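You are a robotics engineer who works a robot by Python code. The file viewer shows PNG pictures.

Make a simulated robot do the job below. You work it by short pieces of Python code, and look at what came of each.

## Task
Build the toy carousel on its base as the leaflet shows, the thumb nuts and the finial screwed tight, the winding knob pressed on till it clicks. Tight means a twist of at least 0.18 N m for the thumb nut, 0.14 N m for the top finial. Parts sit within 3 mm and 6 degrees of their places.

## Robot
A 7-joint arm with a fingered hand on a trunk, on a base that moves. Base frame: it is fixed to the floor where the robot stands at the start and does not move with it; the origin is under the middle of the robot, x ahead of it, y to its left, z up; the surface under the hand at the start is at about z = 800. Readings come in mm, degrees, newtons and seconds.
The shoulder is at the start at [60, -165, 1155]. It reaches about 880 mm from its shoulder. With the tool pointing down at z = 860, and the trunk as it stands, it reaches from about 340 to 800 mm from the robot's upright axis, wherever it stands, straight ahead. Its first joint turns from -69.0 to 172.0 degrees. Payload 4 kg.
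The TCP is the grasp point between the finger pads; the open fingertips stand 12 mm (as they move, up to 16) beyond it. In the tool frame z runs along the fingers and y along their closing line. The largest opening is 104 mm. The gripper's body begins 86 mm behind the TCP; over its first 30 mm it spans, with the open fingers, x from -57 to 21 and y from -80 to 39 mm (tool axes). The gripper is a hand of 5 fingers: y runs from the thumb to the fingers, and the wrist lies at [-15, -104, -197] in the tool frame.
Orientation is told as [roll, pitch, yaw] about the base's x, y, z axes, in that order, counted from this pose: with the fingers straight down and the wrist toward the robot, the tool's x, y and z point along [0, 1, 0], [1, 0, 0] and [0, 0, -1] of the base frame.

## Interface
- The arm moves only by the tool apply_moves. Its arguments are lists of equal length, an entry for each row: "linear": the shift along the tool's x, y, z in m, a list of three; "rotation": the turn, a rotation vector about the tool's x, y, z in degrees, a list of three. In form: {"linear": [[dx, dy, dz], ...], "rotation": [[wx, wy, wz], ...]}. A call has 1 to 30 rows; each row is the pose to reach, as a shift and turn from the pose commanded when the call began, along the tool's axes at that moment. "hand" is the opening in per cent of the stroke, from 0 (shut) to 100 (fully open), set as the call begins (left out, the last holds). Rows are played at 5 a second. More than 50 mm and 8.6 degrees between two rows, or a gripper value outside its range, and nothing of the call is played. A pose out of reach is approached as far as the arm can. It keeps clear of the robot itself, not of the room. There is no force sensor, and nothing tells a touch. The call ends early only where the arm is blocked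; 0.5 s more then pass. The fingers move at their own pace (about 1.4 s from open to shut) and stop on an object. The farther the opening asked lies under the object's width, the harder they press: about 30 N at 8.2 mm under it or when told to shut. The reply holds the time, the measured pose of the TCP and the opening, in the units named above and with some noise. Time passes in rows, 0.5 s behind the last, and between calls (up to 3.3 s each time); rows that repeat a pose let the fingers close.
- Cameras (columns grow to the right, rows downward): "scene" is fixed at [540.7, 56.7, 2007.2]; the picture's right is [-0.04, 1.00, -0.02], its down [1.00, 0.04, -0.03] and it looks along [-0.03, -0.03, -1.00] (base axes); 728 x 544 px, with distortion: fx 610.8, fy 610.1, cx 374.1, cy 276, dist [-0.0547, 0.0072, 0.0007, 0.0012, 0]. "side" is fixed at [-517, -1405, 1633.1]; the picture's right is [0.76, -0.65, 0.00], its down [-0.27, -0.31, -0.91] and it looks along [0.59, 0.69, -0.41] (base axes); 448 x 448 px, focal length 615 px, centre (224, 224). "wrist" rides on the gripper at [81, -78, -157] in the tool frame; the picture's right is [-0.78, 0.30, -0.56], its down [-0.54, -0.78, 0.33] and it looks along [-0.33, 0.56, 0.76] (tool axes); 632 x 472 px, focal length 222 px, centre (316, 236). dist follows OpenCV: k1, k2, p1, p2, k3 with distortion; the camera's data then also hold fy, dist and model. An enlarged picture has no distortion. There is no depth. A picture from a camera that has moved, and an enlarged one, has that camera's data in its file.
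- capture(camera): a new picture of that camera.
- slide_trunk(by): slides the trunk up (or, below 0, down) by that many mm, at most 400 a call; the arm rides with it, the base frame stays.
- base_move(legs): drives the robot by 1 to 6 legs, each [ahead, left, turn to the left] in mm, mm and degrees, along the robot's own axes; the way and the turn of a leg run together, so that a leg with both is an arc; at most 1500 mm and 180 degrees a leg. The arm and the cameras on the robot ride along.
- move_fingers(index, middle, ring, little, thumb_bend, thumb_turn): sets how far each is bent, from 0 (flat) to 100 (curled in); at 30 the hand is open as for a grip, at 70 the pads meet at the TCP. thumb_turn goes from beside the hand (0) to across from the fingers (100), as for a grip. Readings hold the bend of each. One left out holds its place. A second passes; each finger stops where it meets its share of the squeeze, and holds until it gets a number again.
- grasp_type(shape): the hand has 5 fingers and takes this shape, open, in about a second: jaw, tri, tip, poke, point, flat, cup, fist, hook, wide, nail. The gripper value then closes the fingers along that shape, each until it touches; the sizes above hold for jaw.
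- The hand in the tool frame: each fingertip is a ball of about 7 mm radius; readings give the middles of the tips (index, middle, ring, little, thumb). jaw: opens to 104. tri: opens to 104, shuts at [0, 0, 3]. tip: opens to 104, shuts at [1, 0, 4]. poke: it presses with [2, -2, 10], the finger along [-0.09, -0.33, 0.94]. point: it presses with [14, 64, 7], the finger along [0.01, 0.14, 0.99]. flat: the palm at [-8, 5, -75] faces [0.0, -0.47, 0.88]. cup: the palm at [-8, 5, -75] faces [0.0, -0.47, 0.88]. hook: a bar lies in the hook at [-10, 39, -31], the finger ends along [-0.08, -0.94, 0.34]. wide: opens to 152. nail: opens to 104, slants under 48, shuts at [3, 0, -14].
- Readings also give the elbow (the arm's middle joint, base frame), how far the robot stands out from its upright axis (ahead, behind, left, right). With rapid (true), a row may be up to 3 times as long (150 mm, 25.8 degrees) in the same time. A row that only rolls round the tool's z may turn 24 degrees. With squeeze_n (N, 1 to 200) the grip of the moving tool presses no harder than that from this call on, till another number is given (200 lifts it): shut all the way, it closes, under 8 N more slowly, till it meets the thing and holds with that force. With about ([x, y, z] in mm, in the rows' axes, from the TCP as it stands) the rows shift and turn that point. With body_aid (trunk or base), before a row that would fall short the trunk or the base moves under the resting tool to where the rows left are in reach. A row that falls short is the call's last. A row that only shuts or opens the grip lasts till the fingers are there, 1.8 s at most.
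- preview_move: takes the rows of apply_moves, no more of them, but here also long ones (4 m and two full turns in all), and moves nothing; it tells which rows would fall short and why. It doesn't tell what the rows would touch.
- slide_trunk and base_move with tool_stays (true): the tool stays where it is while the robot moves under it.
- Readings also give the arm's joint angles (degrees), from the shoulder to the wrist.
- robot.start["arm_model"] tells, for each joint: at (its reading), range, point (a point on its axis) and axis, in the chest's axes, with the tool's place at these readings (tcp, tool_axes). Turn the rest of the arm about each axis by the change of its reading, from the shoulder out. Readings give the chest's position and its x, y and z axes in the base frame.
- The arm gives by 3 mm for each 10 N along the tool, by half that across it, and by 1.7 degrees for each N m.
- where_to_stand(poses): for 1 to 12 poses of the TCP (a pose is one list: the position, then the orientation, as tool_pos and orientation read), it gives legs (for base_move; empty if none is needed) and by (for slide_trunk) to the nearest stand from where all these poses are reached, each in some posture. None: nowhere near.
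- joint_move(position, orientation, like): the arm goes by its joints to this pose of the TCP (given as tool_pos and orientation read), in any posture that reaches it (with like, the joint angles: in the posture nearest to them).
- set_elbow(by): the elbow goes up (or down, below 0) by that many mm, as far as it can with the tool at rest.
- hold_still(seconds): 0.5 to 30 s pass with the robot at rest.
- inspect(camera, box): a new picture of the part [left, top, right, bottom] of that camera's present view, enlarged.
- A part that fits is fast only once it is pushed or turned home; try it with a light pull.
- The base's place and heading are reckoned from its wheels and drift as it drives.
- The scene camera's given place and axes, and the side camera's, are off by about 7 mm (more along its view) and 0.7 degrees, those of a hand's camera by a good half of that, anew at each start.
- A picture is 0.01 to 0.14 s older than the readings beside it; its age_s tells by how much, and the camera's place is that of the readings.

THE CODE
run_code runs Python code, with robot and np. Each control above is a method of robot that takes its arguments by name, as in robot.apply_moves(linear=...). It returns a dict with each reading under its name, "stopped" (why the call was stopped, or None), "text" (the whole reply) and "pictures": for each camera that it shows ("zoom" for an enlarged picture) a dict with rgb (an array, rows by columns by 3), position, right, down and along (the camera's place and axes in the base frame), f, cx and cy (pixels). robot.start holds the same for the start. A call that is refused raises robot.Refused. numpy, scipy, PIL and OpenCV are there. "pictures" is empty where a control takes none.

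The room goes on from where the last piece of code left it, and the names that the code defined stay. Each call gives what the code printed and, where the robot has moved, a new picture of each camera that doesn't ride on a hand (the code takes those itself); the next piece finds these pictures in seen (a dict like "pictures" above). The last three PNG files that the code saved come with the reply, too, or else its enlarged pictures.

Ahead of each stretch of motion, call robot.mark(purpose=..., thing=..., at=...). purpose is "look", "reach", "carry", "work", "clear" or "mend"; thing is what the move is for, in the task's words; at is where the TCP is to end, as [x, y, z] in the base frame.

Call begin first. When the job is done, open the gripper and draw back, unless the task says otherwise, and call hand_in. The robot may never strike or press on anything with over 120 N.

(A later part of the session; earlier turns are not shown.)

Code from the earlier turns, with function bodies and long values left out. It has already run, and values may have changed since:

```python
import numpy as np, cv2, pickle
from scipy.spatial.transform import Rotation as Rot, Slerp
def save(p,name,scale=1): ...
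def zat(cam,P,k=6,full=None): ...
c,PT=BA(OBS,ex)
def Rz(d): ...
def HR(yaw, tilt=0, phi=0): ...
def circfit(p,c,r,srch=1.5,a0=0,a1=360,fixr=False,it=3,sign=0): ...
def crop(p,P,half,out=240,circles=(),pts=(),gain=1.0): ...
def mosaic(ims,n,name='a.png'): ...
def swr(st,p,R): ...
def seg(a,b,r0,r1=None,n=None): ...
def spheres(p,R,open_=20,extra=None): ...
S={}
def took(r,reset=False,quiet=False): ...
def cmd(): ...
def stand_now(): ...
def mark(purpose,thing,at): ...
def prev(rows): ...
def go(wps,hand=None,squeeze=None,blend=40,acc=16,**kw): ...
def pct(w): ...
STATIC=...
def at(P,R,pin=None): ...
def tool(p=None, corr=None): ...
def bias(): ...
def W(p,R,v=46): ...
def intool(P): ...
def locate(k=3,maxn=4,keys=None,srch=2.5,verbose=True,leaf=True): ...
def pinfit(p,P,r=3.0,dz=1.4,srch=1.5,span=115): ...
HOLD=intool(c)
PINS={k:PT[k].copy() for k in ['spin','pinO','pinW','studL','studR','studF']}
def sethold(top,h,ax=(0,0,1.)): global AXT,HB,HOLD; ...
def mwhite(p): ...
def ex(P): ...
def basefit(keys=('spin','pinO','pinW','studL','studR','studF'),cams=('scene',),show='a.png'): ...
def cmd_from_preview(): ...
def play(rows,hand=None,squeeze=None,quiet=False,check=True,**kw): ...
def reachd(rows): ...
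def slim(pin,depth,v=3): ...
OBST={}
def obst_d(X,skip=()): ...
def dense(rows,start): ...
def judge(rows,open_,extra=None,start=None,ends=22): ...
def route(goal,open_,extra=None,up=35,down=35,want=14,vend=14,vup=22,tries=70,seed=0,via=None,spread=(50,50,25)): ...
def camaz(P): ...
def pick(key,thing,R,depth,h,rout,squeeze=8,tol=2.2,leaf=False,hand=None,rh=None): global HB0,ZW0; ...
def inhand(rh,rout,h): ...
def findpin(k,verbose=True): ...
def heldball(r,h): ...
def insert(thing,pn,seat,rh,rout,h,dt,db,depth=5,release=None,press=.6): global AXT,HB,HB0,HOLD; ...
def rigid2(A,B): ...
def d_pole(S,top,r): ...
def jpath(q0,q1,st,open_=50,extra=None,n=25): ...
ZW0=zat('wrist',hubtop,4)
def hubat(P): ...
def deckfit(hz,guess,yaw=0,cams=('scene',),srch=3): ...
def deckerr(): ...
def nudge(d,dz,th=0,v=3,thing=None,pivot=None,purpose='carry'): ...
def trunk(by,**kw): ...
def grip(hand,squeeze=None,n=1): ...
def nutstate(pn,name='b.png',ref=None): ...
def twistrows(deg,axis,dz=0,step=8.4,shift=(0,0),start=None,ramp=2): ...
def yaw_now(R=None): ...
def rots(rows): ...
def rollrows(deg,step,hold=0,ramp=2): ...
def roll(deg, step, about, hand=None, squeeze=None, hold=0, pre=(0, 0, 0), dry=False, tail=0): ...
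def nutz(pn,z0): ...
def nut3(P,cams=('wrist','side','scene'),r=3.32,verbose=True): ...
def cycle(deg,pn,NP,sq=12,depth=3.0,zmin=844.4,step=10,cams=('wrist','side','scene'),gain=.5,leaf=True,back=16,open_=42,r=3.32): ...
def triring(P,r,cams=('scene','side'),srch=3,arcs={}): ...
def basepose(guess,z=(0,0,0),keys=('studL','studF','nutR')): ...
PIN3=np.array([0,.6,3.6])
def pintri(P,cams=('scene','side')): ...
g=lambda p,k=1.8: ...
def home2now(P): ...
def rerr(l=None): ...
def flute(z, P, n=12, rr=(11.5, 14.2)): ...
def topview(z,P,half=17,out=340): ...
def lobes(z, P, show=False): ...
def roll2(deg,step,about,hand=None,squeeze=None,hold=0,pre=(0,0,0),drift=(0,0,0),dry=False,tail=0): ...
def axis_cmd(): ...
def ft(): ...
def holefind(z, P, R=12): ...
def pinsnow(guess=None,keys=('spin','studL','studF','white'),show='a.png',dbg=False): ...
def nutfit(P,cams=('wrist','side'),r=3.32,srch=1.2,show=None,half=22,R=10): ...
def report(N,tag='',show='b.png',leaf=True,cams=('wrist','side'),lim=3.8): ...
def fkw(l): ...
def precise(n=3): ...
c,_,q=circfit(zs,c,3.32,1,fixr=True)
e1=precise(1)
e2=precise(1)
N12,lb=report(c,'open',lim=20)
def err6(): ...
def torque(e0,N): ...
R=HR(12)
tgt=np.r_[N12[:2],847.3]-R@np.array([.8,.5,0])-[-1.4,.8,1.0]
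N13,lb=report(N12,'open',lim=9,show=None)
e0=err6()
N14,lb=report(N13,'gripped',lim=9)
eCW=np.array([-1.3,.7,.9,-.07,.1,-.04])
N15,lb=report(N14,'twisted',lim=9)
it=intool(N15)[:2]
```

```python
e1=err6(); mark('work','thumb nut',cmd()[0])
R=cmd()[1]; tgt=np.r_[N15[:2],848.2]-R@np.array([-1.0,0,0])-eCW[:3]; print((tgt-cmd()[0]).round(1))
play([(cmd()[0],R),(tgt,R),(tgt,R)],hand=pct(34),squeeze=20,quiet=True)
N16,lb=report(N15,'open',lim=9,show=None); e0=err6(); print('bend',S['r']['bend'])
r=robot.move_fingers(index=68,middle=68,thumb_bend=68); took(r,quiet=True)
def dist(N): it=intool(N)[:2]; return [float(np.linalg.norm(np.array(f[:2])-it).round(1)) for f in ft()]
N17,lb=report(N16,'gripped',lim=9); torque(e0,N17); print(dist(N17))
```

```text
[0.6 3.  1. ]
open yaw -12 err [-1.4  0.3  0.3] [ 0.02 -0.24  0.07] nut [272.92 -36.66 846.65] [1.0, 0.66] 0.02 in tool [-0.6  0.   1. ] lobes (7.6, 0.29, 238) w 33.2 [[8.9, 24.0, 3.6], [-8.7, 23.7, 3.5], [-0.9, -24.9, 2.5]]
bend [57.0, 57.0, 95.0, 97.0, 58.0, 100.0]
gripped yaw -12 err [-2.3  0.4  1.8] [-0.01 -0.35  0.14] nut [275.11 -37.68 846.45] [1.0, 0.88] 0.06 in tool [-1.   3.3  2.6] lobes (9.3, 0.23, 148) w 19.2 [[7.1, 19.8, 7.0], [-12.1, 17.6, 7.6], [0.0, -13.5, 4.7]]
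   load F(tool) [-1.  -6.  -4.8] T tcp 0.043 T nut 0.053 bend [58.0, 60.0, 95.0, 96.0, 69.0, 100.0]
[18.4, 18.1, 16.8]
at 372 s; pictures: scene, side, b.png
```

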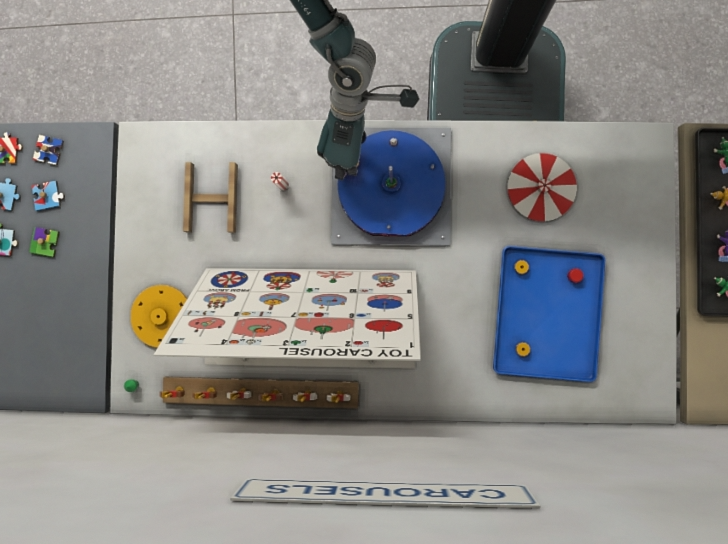

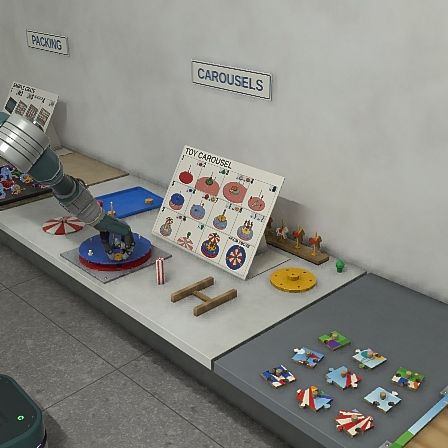

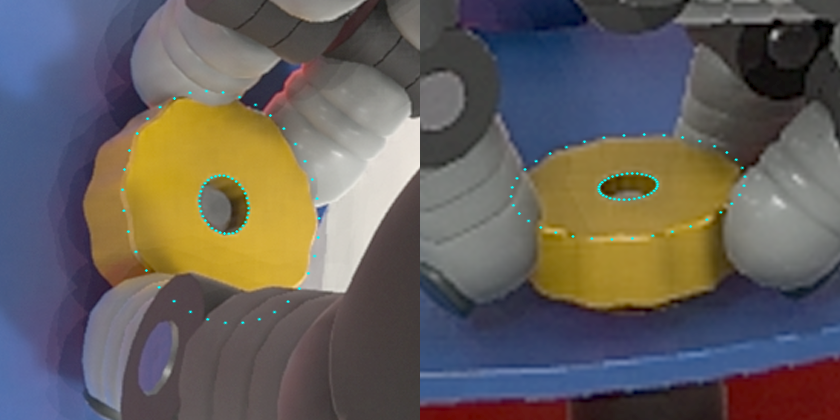

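```python
R=cmd()[1]; play([(cmd()[0]+[0,0,1.4],R)],squeeze=30,quiet=True)
r=robot.move_fingers(index=68,middle=68,thumb_bend=73); took(r,quiet=True)
N18,lb=report(N17,'firm',lim=9,show=None); torque(e0,N18); print(dist(N18))
it=intool(N18)[:2]
if abs(it[0]+1.5)<2.5:
    roll2(15,5,it+[0,3])
    N19,lb=report(N18,'twisted',lim=9); torque(e0,N19); print(dist(N19))
```

```text
firm yaw -12 err [-2.2  0.2  0.9] [-0.02 -0.27  0.07] nut [276.35 -38.76 846.46] [1.0, 0.8] 0.05 in tool [-1.7  4.6  3.2] lobes (9.8, 0.3, 125) w 18.2 [[7.1, 19.3, 6.3], [-11.1, 19.4, 6.3], [-2.4, -12.9, 5.6]]
   load F(tool) [-1.8 -5.1 -1.9] T tcp 0.000 T nut 0.017 bend [58.0, 59.0, 95.0, 96.0, 71.0, 100.0]
[17.2, 17.6, 17.5]
twisted yaw -27 err [-2.   0.9  0.8] [ 0.12  0.16 -0.12] nut [276.43 -38.81 846.49] [0.97, 0.8] 0.01 in tool [-3.1  4.9  3. ] lobes (9.4, 0.3, 163) w 18.7 [[8.1, 18.6, 6.5], [-11.2, 20.6, 6.9], [-5.9, -12.4, 4.0]]
   load F(tool) [ 1.2 -5.2 -1.5] T tcp -0.111 T nut -0.101 bend [59.0, 58.0, 95.0, 96.0, 70.0, 100.0]
[17.7, 17.6, 17.5]
at 375 s; pictures: scene, side, b.png
```

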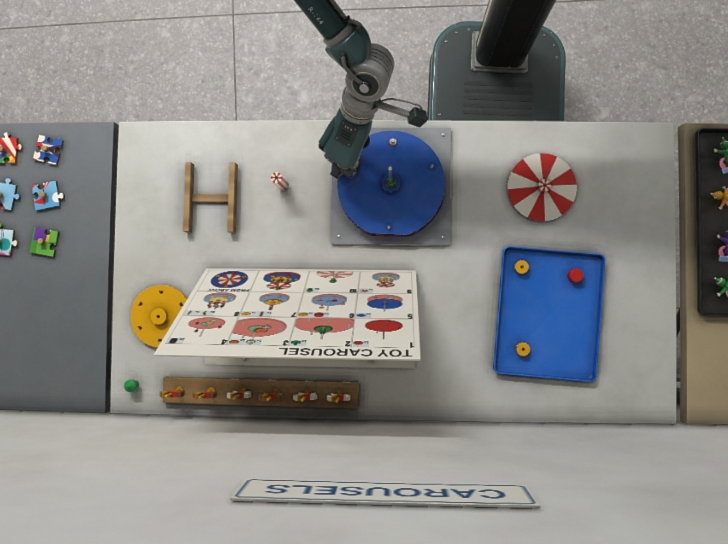

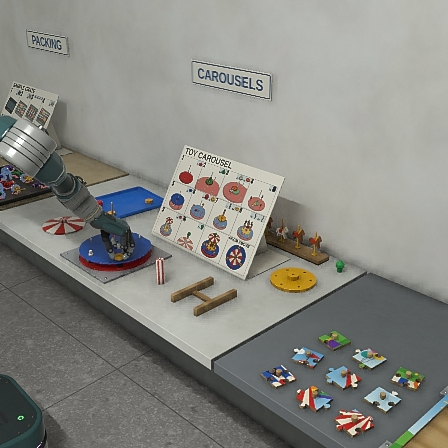

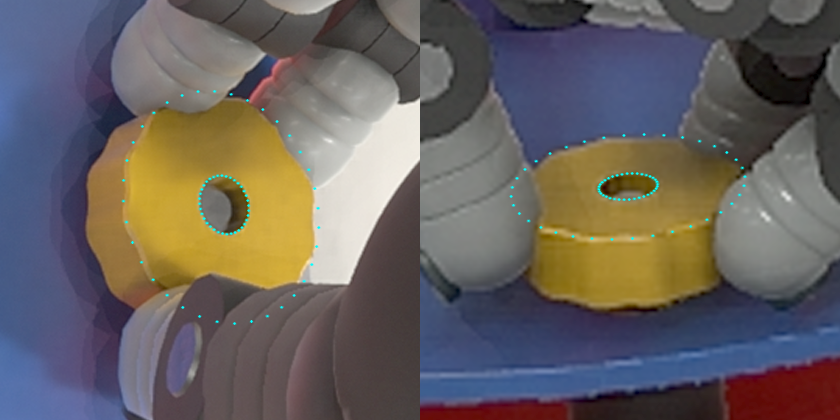

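```python
eA=err6()
r=robot.move_fingers(thumb_turn=88); took(r,quiet=True)
N20,lb=report(N19,'thumb',lim=9); torque(eA,N20); print(dist(N20))
```

```text
thumb yaw -27 err [ 1.5 -0.3  0.7] [ 0.07 -0.05 -0.17] nut [272.85 -36.75 846.48] [0.78, 0.88] 0.03 in tool [-3.5 -2.9  2.9] lobes (6.4, 0.31, 93) w 0.1 [[5.4, 12.1, 4.6], [-11.1, 13.0, 5.5], [16.9, 10.1, -3.0]]
   load F(tool) [ 4.  24.6  0.4] T tcp -0.029 T nut -0.104 bend [66.0, 65.0, 95.0, 96.0, 73.0, 94.0]
[17.5, 17.6, 24.2]
at 376 s; pictures: scene, side, b.png
```

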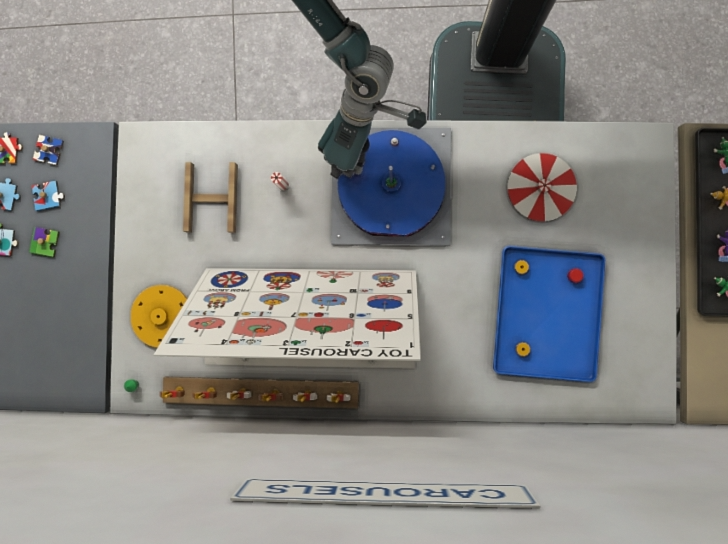

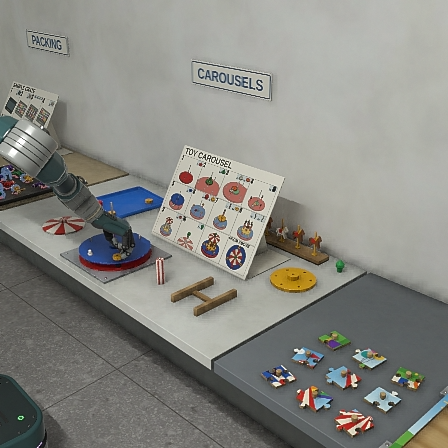

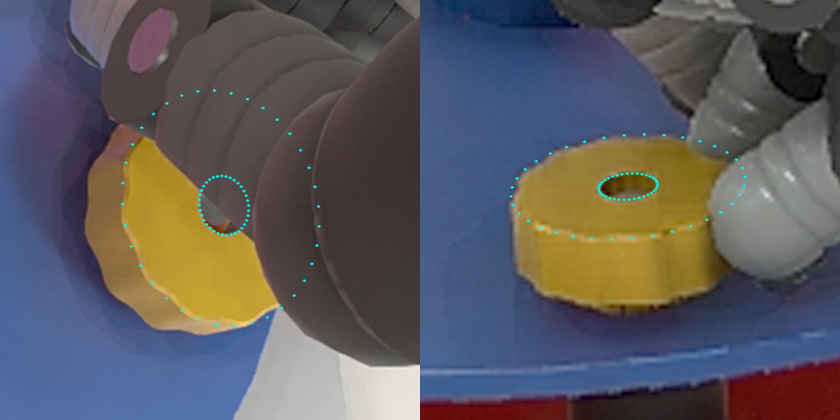

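```python
eB=err6(); mark('mend','thumb nut',cmd()[0])
r=robot.move_fingers(index=52,middle=52,thumb_bend=46); took(r,quiet=True)
N21,lb=report(N20,'open',lim=9); e0=err6(); print(S['r']['bend'],'before thumb',(eA-e0).round(2),'after',(eB-e0).round(2)); T,th,o=pinsnow(show=None)
```

```text
open yaw -27 err [-1.9  0.9  0.4] [ 0.13  0.22 -0.2 ] nut [272.89 -36.78 846.61] [1.0, 0.73] 0.03 in tool [-3.   0.7  2.5] lobes (7.3, 0.27, 241) w 57.3 [[5.5, 29.4, 4.3], [-10.8, 31.1, 4.1], [16.2, -41.1, 2.3]]
[52.0, 52.0, 95.0, 96.0, 47.0, 90.0] before thumb [-0.16 -0.06  0.41 -0.01 -0.05  0.07] after [ 3.4  -1.21  0.28 -0.06 -0.26  0.02]
{'spin': ([-0.3, 0.9], 0.87), 'studL': ([7.4, 3.9], 0.62), 'studF': ([0.8, -5.0], 0.67), 'white': ([-1.2, 6.1], 0.6)}
base turn -4.2 centre [311.5  40.4 973.7] res 1.55 studR [272.9 -36.6 845. ]
at 377 s; pictures: scene, side, b.png
```

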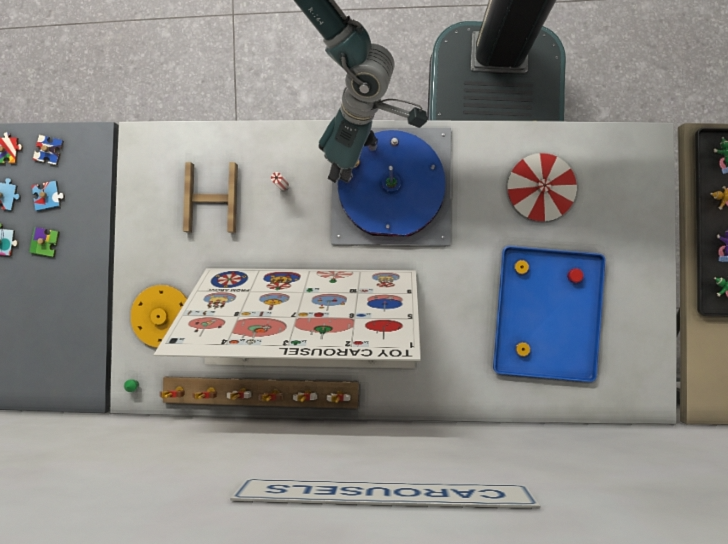

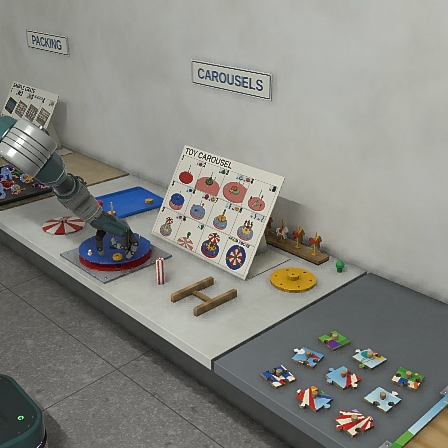

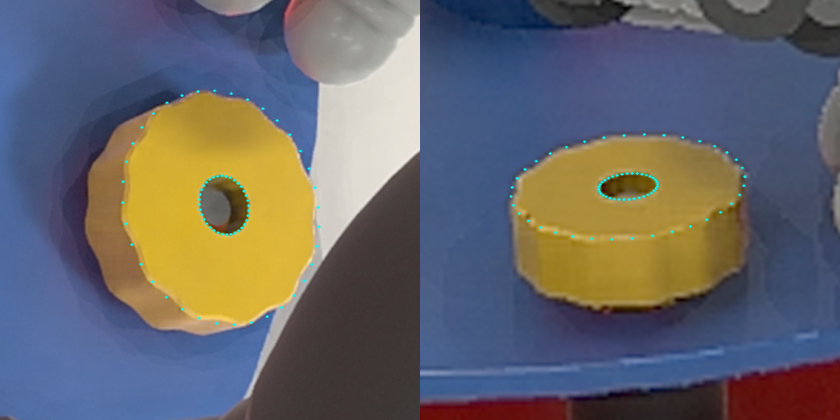

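```python
R=cmd()[1]; sh=R@np.array([-2.7,.5,0])+[0,0,-1.7]; mark('work','thumb nut',cmd()[0]+sh)
play([(cmd()[0]+sh*.5,R),(cmd()[0]+sh,R),(cmd()[0]+sh,R)],hand=pct(36),quiet=True)
N22,lb=report(N21,'open',lim=2.5,show=None); e0=err6()
roll2(8,4,intool(N22)[:2],hand=0,squeeze=30,hold=5)
N23,lb=report(N22,'preload',lim=3.5,show=None); eA=err6(); torque(e0,N23); print(dist(N23))
r=robot.move_fingers(thumb_turn=94); took(r,quiet=True)
N24,lb=report(N23,'thumb',lim=9); torque(eA,N24); print(dist(N24))
```

```text
open yaw -27 err [-2.2  0.8  0.5] [ 0.12  0.22 -0.22] nut [272.89 -36.74 846.6 ] [1.0, 0.72] 0.03 in tool [-0.1  0.4  0.9] lobes (7.6, 0.28, 226) w 33.1 [[8.1, 22.7, 4.1], [-9.0, 22.4, 2.8], [-0.2, -23.0, 2.5]]
preload yaw -35 err [-0.7  2.5  0.5] [0.08 0.19 0.15] nut [273.49 -37.54 846.45] [1.0, 0.82] 0.08 in tool [-2.7  1.1  1.1] lobes (8.0, 0.31, 141) w 16.3 [[9.0, 14.2, 2.3], [-10.9, 15.3, 3.4], [-3.1, -16.1, 2.5]]
   load F(tool) [15.2  1.9 -0. ] T tcp 0.215 T nut 0.194 bend [66.0, 64.0, 100.0, 100.0, 62.0, 100.0]
[17.5, 16.4, 17.2]
thumb yaw -35 err [ 3.7 -2.4  2.3] [-0.39 -0.28 -0.17] nut [272.24 -36.09 846.83] [0.84, 0.76] 0.02 in tool [-0.7 -7.1  2.4] lobes (6.5, 0.26, 100) w 0.2 [[7.8, 6.1, 1.1], [-9.7, 9.1, 1.2], [17.4, 10.4, -8.9]]
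   load F(tool) [-10.1  42.3  -5.5] T tcp -0.185 T nut -0.285 bend [71.0, 70.0, 100.0, 100.0, 73.0, 93.0]
[15.7, 18.6, 25.2]
at 383 s; pictures: scene, side, b.png
```

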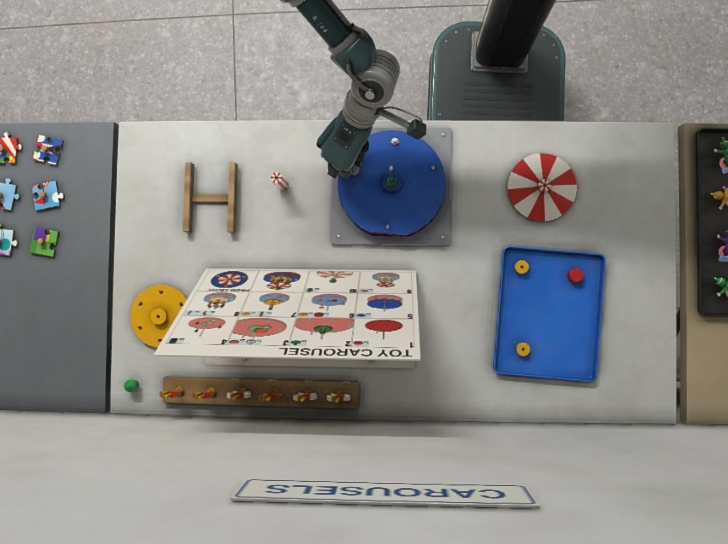

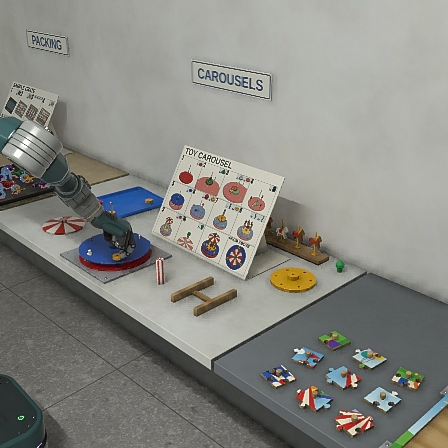

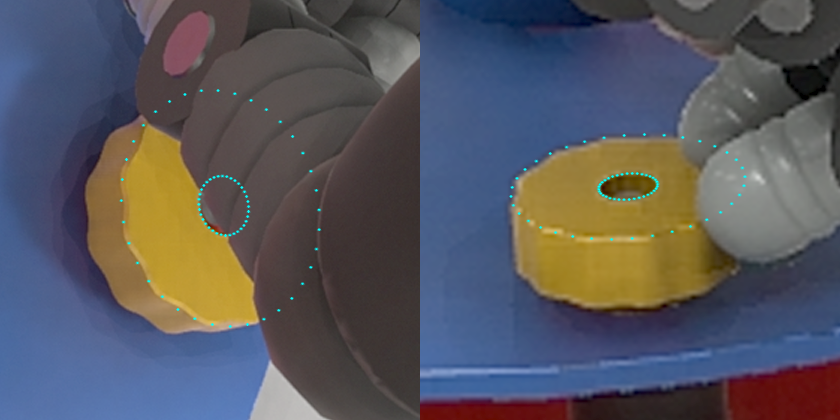

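```python
eB=err6(); mark('mend','thumb nut',cmd()[0])
r=robot.move_fingers(index=52,middle=52,thumb_bend=46,thumb_turn=88); took(r,quiet=True)
N25,lb=report(N24,'open',lim=9); e0=err6(); print(S['r']['bend'],'before thumb',(eA-e0).round(2),'after',(eB-e0).round(2)); T,th,o=pinsnow(show=None)
d=eA-e0; F=d[:3]/[.15,.15,.3]; r_=(N23-(cmd()[0]+eA[:3]))/1000; print('preload state F',F.round(1),'T nut',d[5]/1.72-(r_[0]*F[1]-r_[1]*F[0]))
save(zat('side',np.array([311,40,825.]),4.5),'a.png',1.6)
```

```text
open yaw -35 err [-1.1  0.2  1.6] [-0.2   0.17 -0.17] nut [272.87 -36.71 846.61] [1.0, 0.78] 0.02 in tool [-0.2 -0.8  2. ] lobes (7.5, 0.27, 244) w 57.7 [[6.2, 31.4, 4.5], [-9.2, 30.7, 3.3], [17.0, -41.5, 2.2]]
[52.0, 52.0, 100.0, 100.0, 47.0, 90.0] before thumb [ 0.49  2.27 -1.09  0.28  0.02  0.32] after [ 4.8  -2.62  0.66 -0.19 -0.45  0.01]
{'spin': ([-0.4, 0.9], 0.89), 'studL': ([7.7, 3.9], 0.77), 'studF': ([0.7, -5.1], 0.69), 'white': ([-1.0, 6.6], 0.62)}
base turn -4.4 centre [311.6  40.5 973.7] res 1.45 studR [272.8 -36.4 845. ]
preload state F [ 3.2 15.1 -3.6] T nut 0.18826778366596933
at 384 s; pictures: scene, side, b.png, a.png
```

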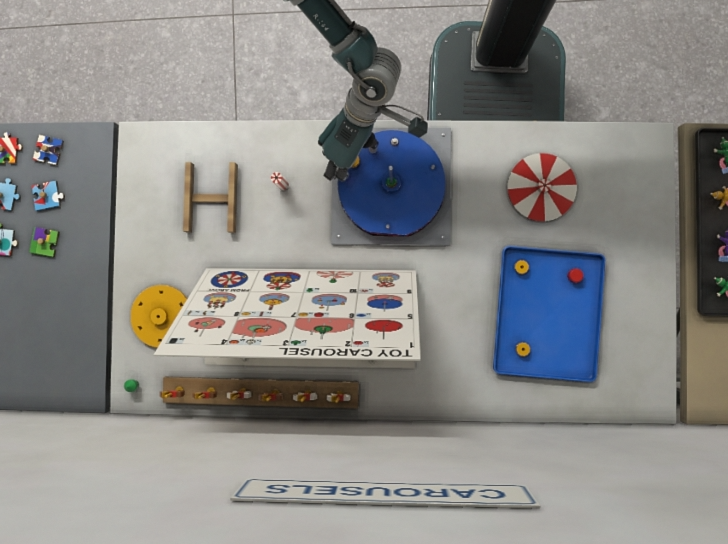

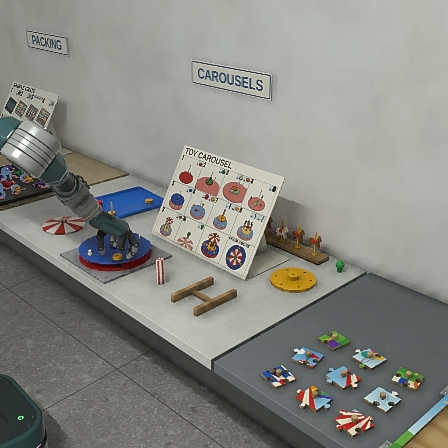

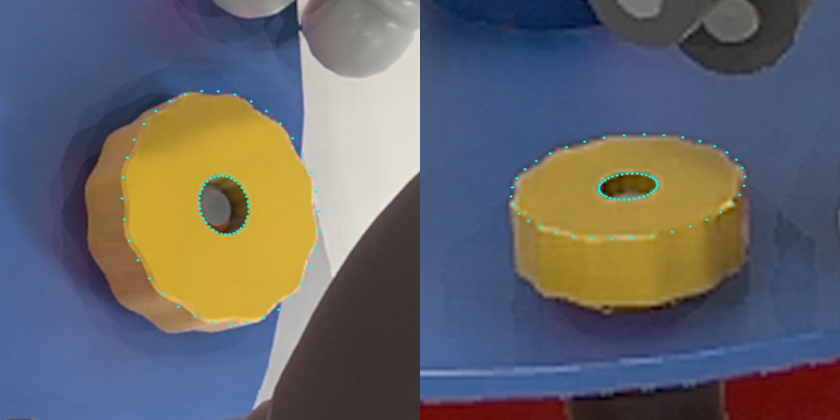

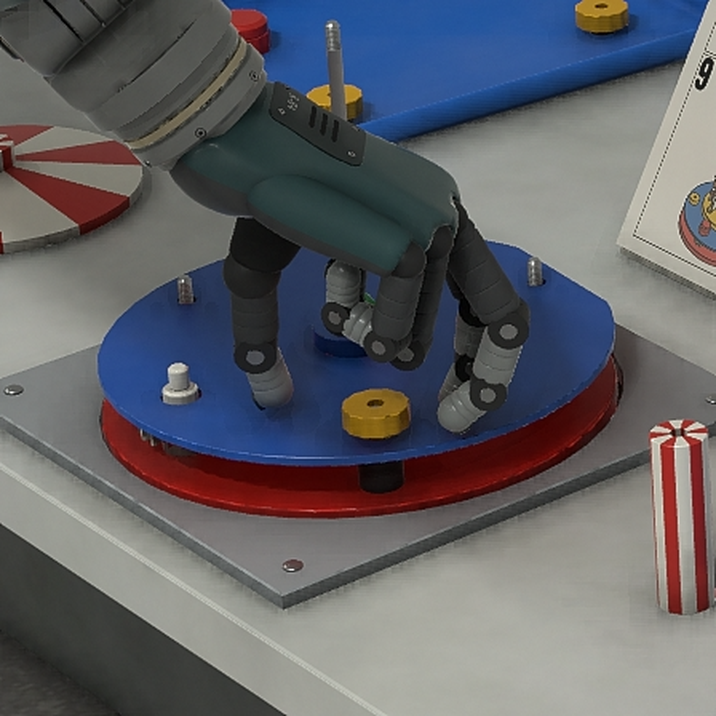

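```python
src='''
def springback(eA,e0,N,tag=''):
    d=eA-e0; F=d[:3]/[.15,.15,.3]; r_=(N-(cmd()[0]+eA[:3]))/1000; T=d[5]/1.72-(r_[0]*F[1]-r_[1]*F[0]); print(tag,'spring back: F',F.round(1),'torque on the nut %.3f'%T); return T
'''
exec(src)
R=HR(-66); tgt=np.r_[N25[:2],847.2]-R@np.array([.3,.3,0])-[-1.3,.5,1.2]
mark('work','thumb nut',tgt); go([(tgt,R,6)],hand=pct(36),acc=8,quiet=True)
N26,lb=report(N25,'open',lim=2.5,show=None); e0=err6(); it=intool(N26); R=cmd()[1]
roll2(11,4,it[:2],hand=0,squeeze=30,hold=5,pre=R@np.array([it[0]-.3,0,0])*.7,drift=R@np.array([-1.2,0,0])+[0,0,-1.2])
N27,lb=report(N26,'twist',lim=6); eA=err6(); torque(e0,N27); print(dist(N27)); T,th,o=pinsnow(show=None)
```

```text
open yaw -66 err [-1.1 -0.3  1.2] [ 0.07 -0.13 -0.07] nut [272.88 -36.69 846.56] [1.0, 0.77] 0.05 in tool [ 0.5 -0.5  0.7] lobes (7.5, 0.29, 258) w 35.9 [[9.2, 25.8, 4.1], [-8.6, 24.4, 3.3], [-0.2, -26.2, 2.5]]
twist yaw -77 err [1.7 1.3 1.7] [-0.06 -0.3   0.29] nut [272.94 -36.69 846.4 ] [1.0, 0.92] 0.04 in tool [-1.5  0.2  0.1] lobes (7.3, 0.32, 157) w 15.5 [[5.8, 15.1, 3.8], [-12.8, 13.0, 3.1], [-4.2, -16.1, 2.2]]
   load F(tool) [20.9 -6.  -1.4] T tcp 0.211 T nut 0.216 bend [64.0, 66.0, 100.0, 100.0, 62.0, 100.0]
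[16.6, 17.1, 16.5]
{'spin': ([-0.2, 0.9], 0.9), 'studL': ([7.5, 3.7], 0.43), 'studF': ([0.8, -5.0], 0.62), 'white': ([1.2, -8.5], 0.78)}
base turn 1.2 centre [312.1  32.7 973.7] res 0.07 studR [281.  -47.6 845. ]
at 389 s; pictures: scene, side, b.png
```

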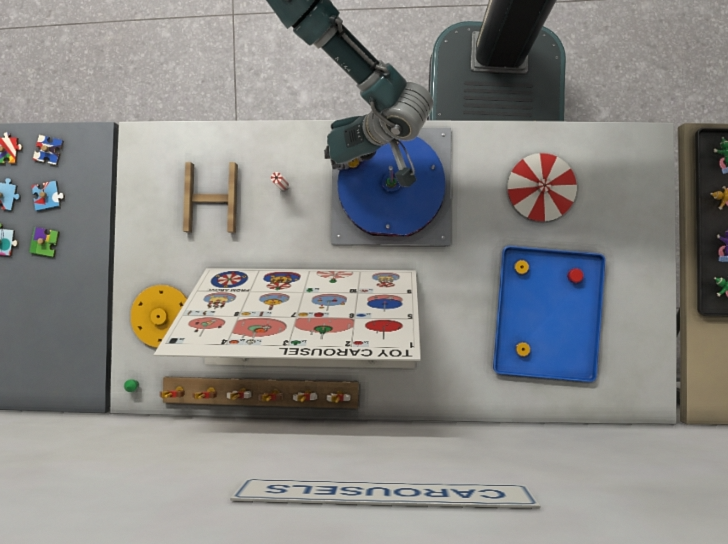

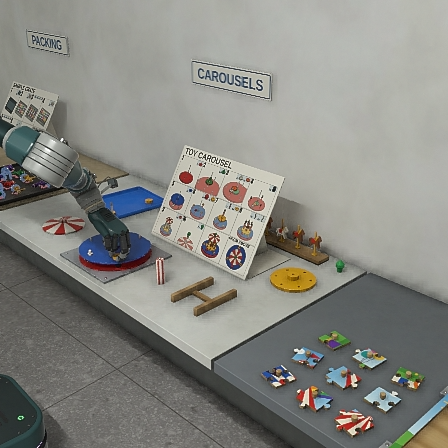

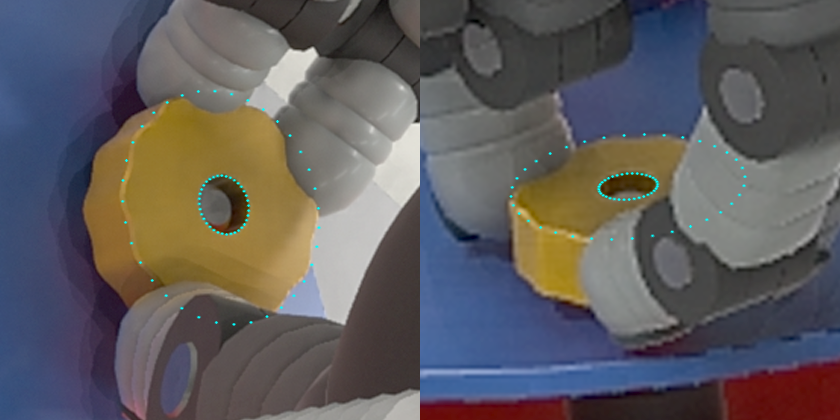

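```python
R=cmd()[1]
roll2(4,2,intool(N27)[:2],drift=R@np.array([-1.0,.4,0]))
N28,lb=report(N27,'twist',lim=6); eA=err6(); torque(e0,N28); print(dist(N28))
mark('clear','thumb nut',cmd()[0]); grip(pct(40)); N29,lb=report(N28,'open',lim=9,show=None); springback(eA,err6(),N28)
```

```text
twist yaw -81 err [-2.   0.3  1.5] [ 0.06 -0.09 -0.32] nut [273.58 -37.64 846.51] [1.0, 0.69] 0.05 in tool [ 3.7  0.3 -0.2] lobes (8.2, 0.28, 185) w 12.7 [[13.9, 13.0, 3.7], [-10.1, 11.7, 2.3], [-2.2, -16.5, 1.9]]
   load F(tool) [-5.  -4.5 -1. ] T tcp -0.148 T nut -0.163 bend [64.0, 69.0, 100.0, 100.0, 62.0, 100.0]
[16.3, 17.9, 17.8]
t 392.3 p [270.8 -37.6 844.6] err [-1.1  0.6 -0.2] [-0.1 -0.1 -0.1] w 40.0 q [50, 70, -91, 115, 33, -90, 141] 
open yaw -81 err [-1.9  0.2  1.3] [ 0.05 -0.11 -0.17] nut [273.51 -37.65 846.63] [1.0, 0.83] 0.02 in tool [ 3.6  0.2 -0.6] lobes (8.2, 0.29, 293) w 40.0 [[9.5, 26.4, 4.5], [-8.7, 27.4, 3.6], [0.1, -27.7, 3.5]]
 spring back: F [-0.6  0.4  0.9] torque on the nut -0.094
at 392 s; pictures: scene, side, b.png
```

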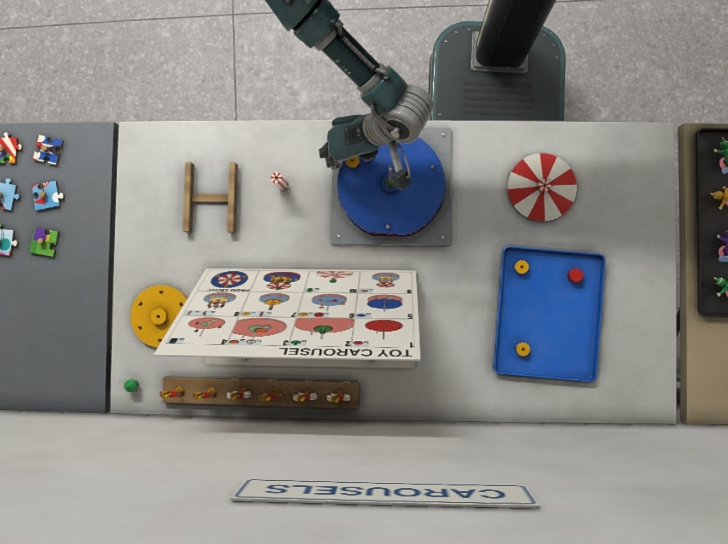

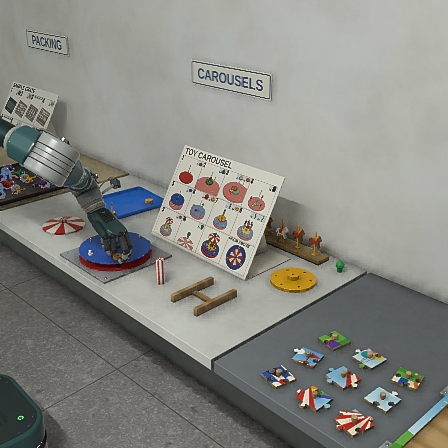

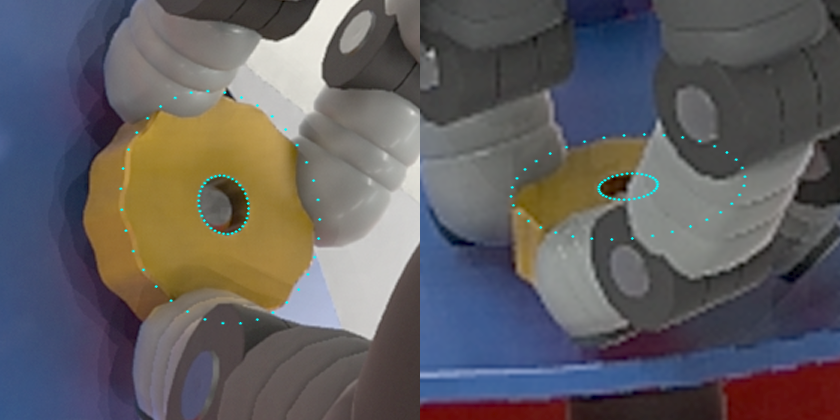

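```python
src='''
def fingers(open_):
    y=open_/2+7; f=seg([0,-y,3],[2,-y*.7-18,-30],8,11)+seg([2,-y*.7-18,-30],[5,-42,-85],11,17)
    if S.get('model','tip')=='tri':
        f+=seg([9,y,3.5],[10,y*.6+26,-30],8,10)+seg([10,y*.6+26,-30],[12,26,-66],10,11)+seg([-9,y,3.5],[-10,y*.6+26,-30],8,10)+seg([-10,y*.6+26,-30],[-10,26,-66],10,11)
    else: f+=seg([2,y,3],[8,y*.6+26,-30],8,10)+seg([8,y*.6+26,-30],[12,26,-66],10,11)
    return np.array(f)
def pin3(P,r=2.9,cams=('scene','wrist'),show=None):
    # top of a bare steel pin: fit the far arc of its top in each view
    zs=[zat(c,P,6) for c in cams]; out=[]; ims=[]
    for z in zs:
        best=None
        for dx in(-1.5,0,1.5):
            for dy in(-1.5,0,1.5):
                c,q=pinfit(z,P+[dx,dy,0],r,2.0,srch=1.5)
                if best is None or q>best[1]: best=(c,q)
        out.append(best); ims.append(crop(z,P,10,200,circles=[(best[0]-[0,0,2],r)],gain=1.3))
    if show: mosaic(ims,len(ims),show)
    return out,ims
'''
open('lib23.py','w').write(src); exec(src); S['model']='tri'
NUTR=N29.copy()
sp=pin3(PINS['spin']+[0,1,0],cams=('scene',))[0][0]; print(sp)
def basefrom(spin,nutR):
    a=PINS['studR'][:2]-PINS['spin'][:2]; b=np.asarray(nutR)[:2]-np.asarray(spin)[:2]; th=np.degrees(np.arctan2(a[0]*b[1]-a[1]*b[0],a@b))
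    return (lambda P:np.r_[np.asarray(spin)[:2]+Rz(th)[:2,:2]@(np.asarray(P)[:2]-PINS['spin'][:2]),P[2]]),th
TB,th=basefrom(sp[0],NUTR); print(th,TB(PINS['studL']),TB(PINS['studF']))
ims=[]
for k in('studL','studF'):
    o,im=pin3(TB(PINS[k]),cams=('scene','side')); print(k,o); ims+=im
mosaic(ims,4)
SL=TB(PINS['studL']); SF=TB(PINS['studF'])
def setobst():
    OBST.update(spin=(TB(PINS['spin']),3),studL=(TB(PINS['studL']),3),studF=(TB(PINS['studF']),3),studR=(TB(np.r_[PINS['studR'][:2],846.7]),13.3),white=(TB(np.array([230.5,36.1,847.3])),5))
setobst()
st=stand_now()
for nm,P,ys in(('L',SL,range(70,-131,-10)),('F',SF,range(200,-1,-10))):
    for y in ys:
        R=HR(y); p=np.r_[P[:2],847.2]; X=spheres(p,R,42); d=obst_d(X,skip=('deck','stud'+nm)); k=min(d,key=d.get); s=swr(st,p,R)
        print(nm,y,k,round(d[k]),'reach',reachd([(p,R)])[0],'postures',len(s))
```

```text
(array([310.94,  39.81, 973.69]), 0.9444444444444444)
-3.4095697112021104 [276.01 118.41 844.32] [396.86  38.16 844.52]
studL [(array([276.66, 118.58, 844.32]), 0.6049382716049383), (array([277.4 , 119.96, 844.32]), 0.8032786885245902)]
studF [(array([397.85,  37.96, 844.52]), 0.6976744186046512), (array([398.08,  39.26, 844.52]), 0.7872340425531915)]
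L 70 spin 10 reach 416 postures 11
L 60 spin 11 reach 402 postures 11
L 50 spin 16 reach 387 postures 11
L 40 spin 22 reach 373 postures 11
L 30 spin 25 reach 360 postures 11
L 20 spin 26 reach 349 postures 11
L 10 spin 24 reach 340 postures 11
L 0 spin 21 reach 334 postures 11
L -10 spin 21 reach 330 postures 11
L -20 spin 24 reach 330 postures 11
L -30 spin 31 reach 332 postures 11
L -40 dhub 29 reach 338 postures 11
L -50 dhub 28 reach 347 postures 11
L -60 dhub 28 reach 357 postures 11
L -70 dhub 29 reach 370 postures 5
L -80 dhub 28 reach 383 postures 4
L -90 dhub 28 reach 398 postures 4
L -100 dhub 30 reach 412 postures 4
L -110 dhub 34 reach 426 postures 4
L -120 dhub 38 reach 440 postures 4
L -130 white 40 reach 453 postures 4
F 200 dhub 27 reach 595 postures 5
F 190 dhub 27 reach 604 postures 5
F 180 dhub 29 reach 611 postures 6
F 170 dhub 27 reach 615 postures 6
F 160 dhub 27 reach 617 postures 6
F 150 dhub 29 reach 617 postures 8
F 140 dhub 31 reach 615 postures 9
F 130 dhub 35 reach 610 postures 9
F 120 dhub 40 reach 602 postures 10
F 110 dhub 45 reach 593 postures 10
F 100 dhub 50 reach 582 postures 11
F 90 dhub 55 reach 569 postures 12
F 80 leaf 56 reach 555 postures 12
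F 70 spin 46 reach 539 postures 12
F 60 spin 36 reach 523 postures 12
F 50 spin 30 reach 507 postures 12
F 40 spin 30 reach 491 postures 11
F 30 spin 29 reach 476 postures 11
F 20 spin 18 reach 463 postures 11
F 10 spin 8 reach 451 postures 11
F 0 spin -1 reach 442 postures 11
at 392 s; pictures: a.png
```

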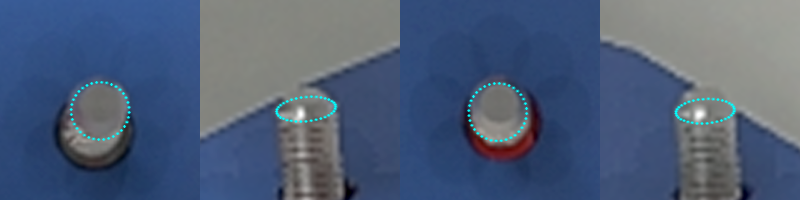

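```python
R=HR(42); S['bias']=(np.array([-.8,.6,1.0]),np.eye(3)); P=PT['n1']+[0,0,-2.2+18]
w=W(at(P,R,PIN3),R); ob=OBST.pop('n1'); sR=OBST.pop('studR'); dk=OBST.pop('deck')
OBST['deck']=([311.1,39.5,820],104)
rows=route(w,40,up=35,down=25,via=(215,95,960,.35),tries=160,want=18,spread=(40,40,30))
OBST['deck']=dk; OBST['studR']=sR
print(len(rows),prev(rows))
for p,R_ in rows: 
    d=obst_d(spheres(p,R_,40)); k=min(d,key=d.get); print(p.round(),round(yaw_now(R_)),k,round(d[k]),'spin',round(d['spin']))
```

```text
route 20 via [216.9  70.3 911.3   0.5] ((19.9, 'spin'), 273, 512)
20 every row is in reach
[272. -38. 858.] -81 studR 8 spin 34
[270. -35. 877.] -80 studR 21 spin 34
[264. -23. 884.] -72 studR 26 spin 39
[257. -10. 888.] -64 studR 30 spin 46
[250.   4. 892.] -56 studR 35 spin 45
[243.  18. 896.] -48 white 38 spin 38
[238.  32. 899.] -40 spin 31 spin 31
[236.  46. 902.] -32 spin 21 spin 21
[238.  60. 903.] -24 spin 20 spin 20
[242.  76. 904.] -17 spin 22 spin 22
[253.  98. 903.] -11 spin 29 spin 29
[278. 128. 899.] -3 spin 29 spin 29
[310. 159. 892.] 5 deck 48 spin 59
[342. 190. 885.] 13 deck 55 spin 83
[375. 221. 879.] 21 roof 73 spin 117
[408. 252. 872.] 29 roof 63 spin 139
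[438. 281. 866.] 37 roof 61 spin 165
[457. 299. 860.] 42 roof 66 spin 185
[460. 302. 847.] 42 knob 63 spin 186
[460. 302. 836.] 42 knob 59 spin 184
at 392 s; pictures: scene, side
```

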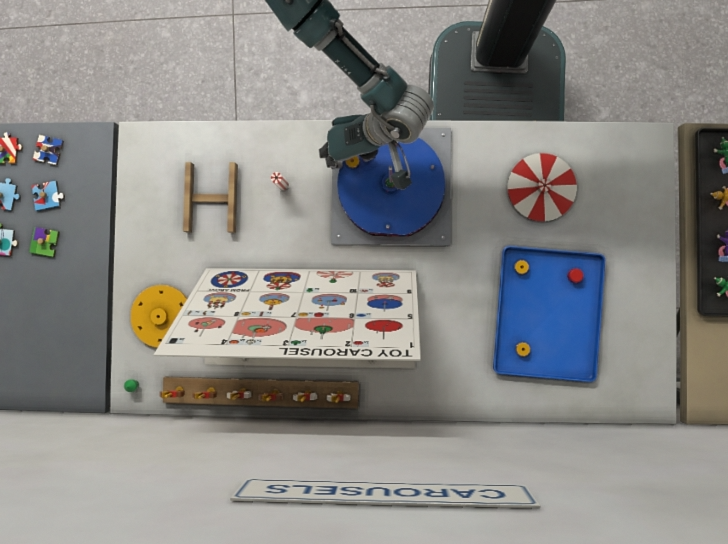

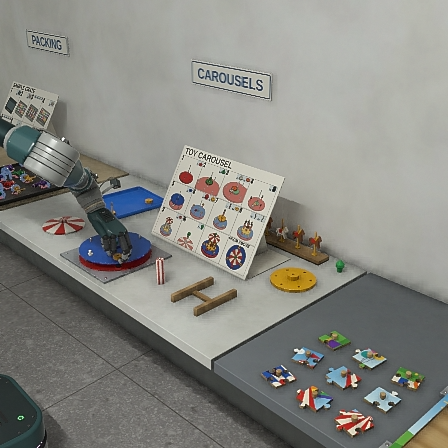

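```python
mark('reach','thumb nut',w[0]); play(rows+[rows[-1]],hand=pct(40)); OBST['n1']=ob
print(locate(),S['r']['elbow'])
z=zat('wrist',PT['n1'],5); c,rr,q=circfit(z,PT['n1'],3.32,2.5,fixr=True,it=4); print(c-PT['n1'],q,intool(c).round(1))
mosaic([crop(z,c-[0,0,4],24,420,circles=[(c,3.32),(c,13.2)],gain=1.4),S['w']['rgb'][26:446]],2)
```

```text
t 396.8 p [461.5 305.4 835. ] err [ 1.1  3.  -1.1] [-0.2 -0.1 -0.1] w 40.0 q [72, 34, -108, 87, 52, -28, 35] 
loc n 0 1 rms 0.14 sd [0.6 0.4 0.8] true-cmd [0.5 2.9 0.9] [-0.2 -0.1 -0.1] true-cam [ 0.2 -0.2  0.2] true-read [-0.6 -0.1  2. ]
{'n1': ([-0.4, 0.3], 1.0)} [233.1, -11.6, 1186.1]
[ 0.01 -0.    0.  ] 1.0 [-0.7 -1.9 19.3]
at 397 s; pictures: scene, side, a.png
```

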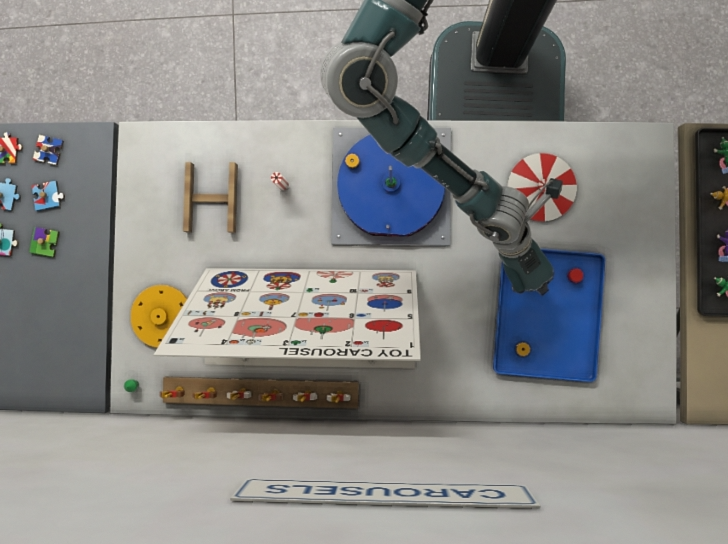

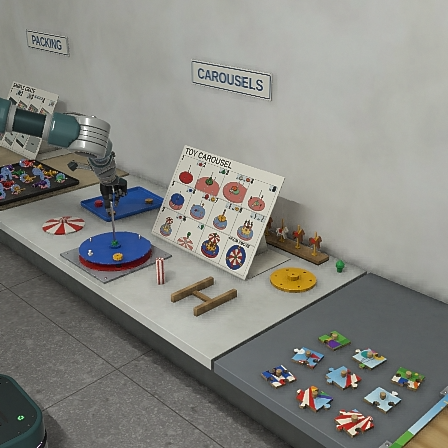

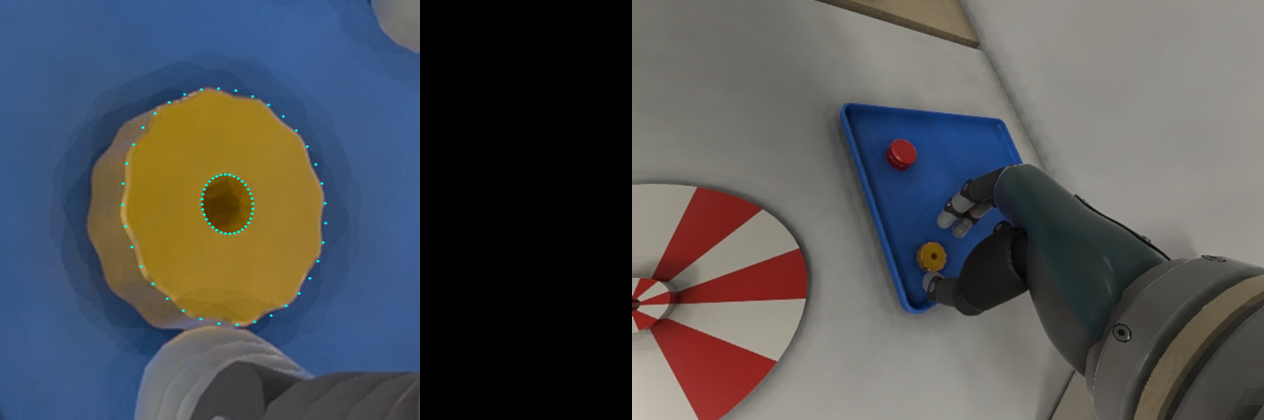

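```python
z=zat('wrist',PT['n1'],2.5); P=PT['n1']; R=tool()[1]
th_=P+R@np.array([0,-24.5,2.5])
def tv(z,zz,half=50,out=600):
    im=topview(z,np.r_[P[:2],zz],half,out).copy(); k=out/(2*half)
    cv2.circle(im,(int((th_[1]-P[1])*k+out/2),int((th_[0]-P[0])*k+out/2)),int(10*k),(255,0,0),1); return im
mosaic([tv(z,805.8),tv(z,817)],2)
```

```text
at 397 s; pictures: a.png
```

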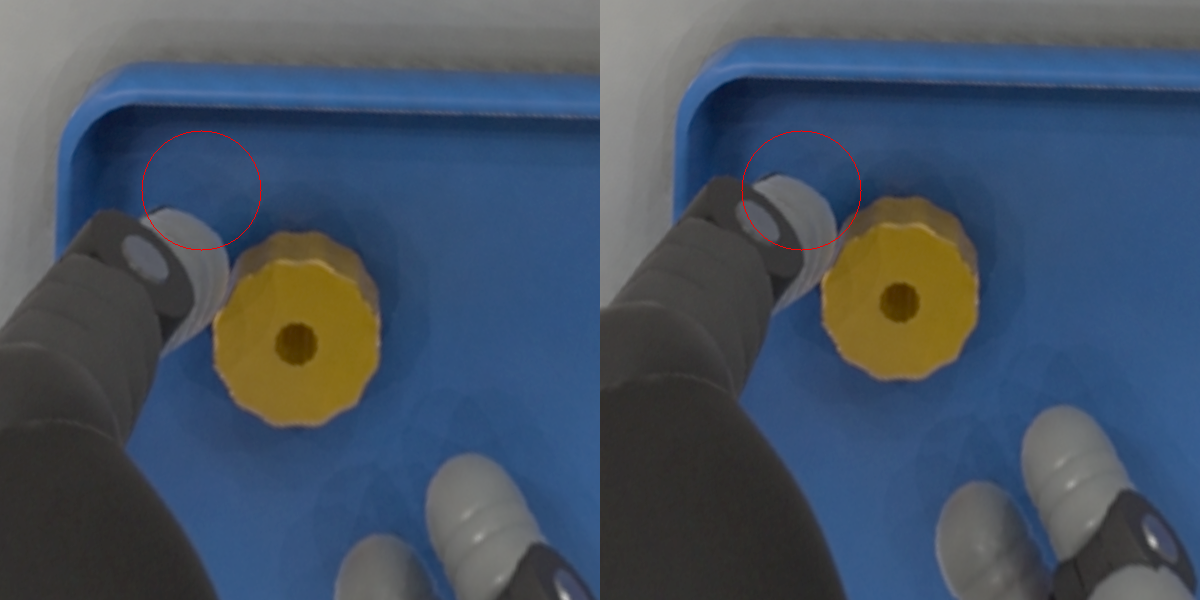

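```python
src='''
def pick3(key,R,dz=.8,squeeze=9,leaf=False,hand=None,h=12.5):
    global ZW0,HB0
    top=PT[key].copy(); z=zat('wrist',top,5); c,rr,q=circfit(z,top,3.32,2.5,fixr=True,it=4)
    if q<.7 or np.linalg.norm(c-top)>2.5: save(zat('wrist',top,2.5),'a.png'); raise RuntimeError('part not at its place')
    b=bias(); S['bias']=(b[0]*[.65,.65,.9],np.eye(3)); w=W(c+[0,0,dz]-R@np.array([0,.3,0]),R,8); mark('reach','thumb nut',w[0]); go([w],acc=5,hand=hand,quiet=True)
    locate(leaf=leaf,verbose=False); c=circfit(zat('wrist',top,5),c,3.32,2,fixr=True,it=4)[0]; it=intool(c); print('nut in tool',it.round(1),'err',*rerr())
    if abs(it[0])>2.5 or abs(it[1])>3.5 or not -1.5<it[2]<2.3: raise RuntimeError('off')
    STATIC.pop(key,None); OBST.pop(key,None); grip(0,squeeze); locate(leaf=leaf,verbose=False)
    ZW0=zat('wrist',top,5); c2,rr,q=circfit(ZW0,c,3.32,3,fixr=True,it=4); sethold(c2,h); a=camaz(c2)
    cb,_,qb=circfit(ZW0,c2-[0,0,9],12.9,1.5,a0=a-40,a1=a+50,fixr=True); HB0=intool(cb); print('moved',(c2-c).round(1),round(q,2),'hold',HOLD.round(1),'bottom',(cb-c2).round(1),round(qb,2),ft())
    return crop(ZW0,c2-[0,0,5],22,420,circles=[(c2,3.32),(c2,13.2),(cb,12.9)],gain=1.5)
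'''
open('lib24.py','w').write(src); exec(src)
im=pick3('n1',HR(42),hand=pct(37)); save(im,'a.png')
```

```text
nut in tool [0.6 0.7 1.4] err [0.4 1.2 1.4] [-0.25 -0.13 -0.13]
t 399.2 p [460.3 302.3 817. ] err [ 0.8  0.9 -0.7] [-0.3 -0.2 -0.1] w 17.5 q [70, 33, -108, 84, 50, -27, 34] 
moved [-1.2 -0.5  0. ] 1.0 hold [ 0.3 -0.7  1. ] bottom [ 0.1  0.2 -9. ] 0.58 [[9.2, 15.3, 4.1], [-9.3, 14.4, 3.8], [-0.6, -18.9, 2.7]]
at 399 s; pictures: scene, side, a.png
```

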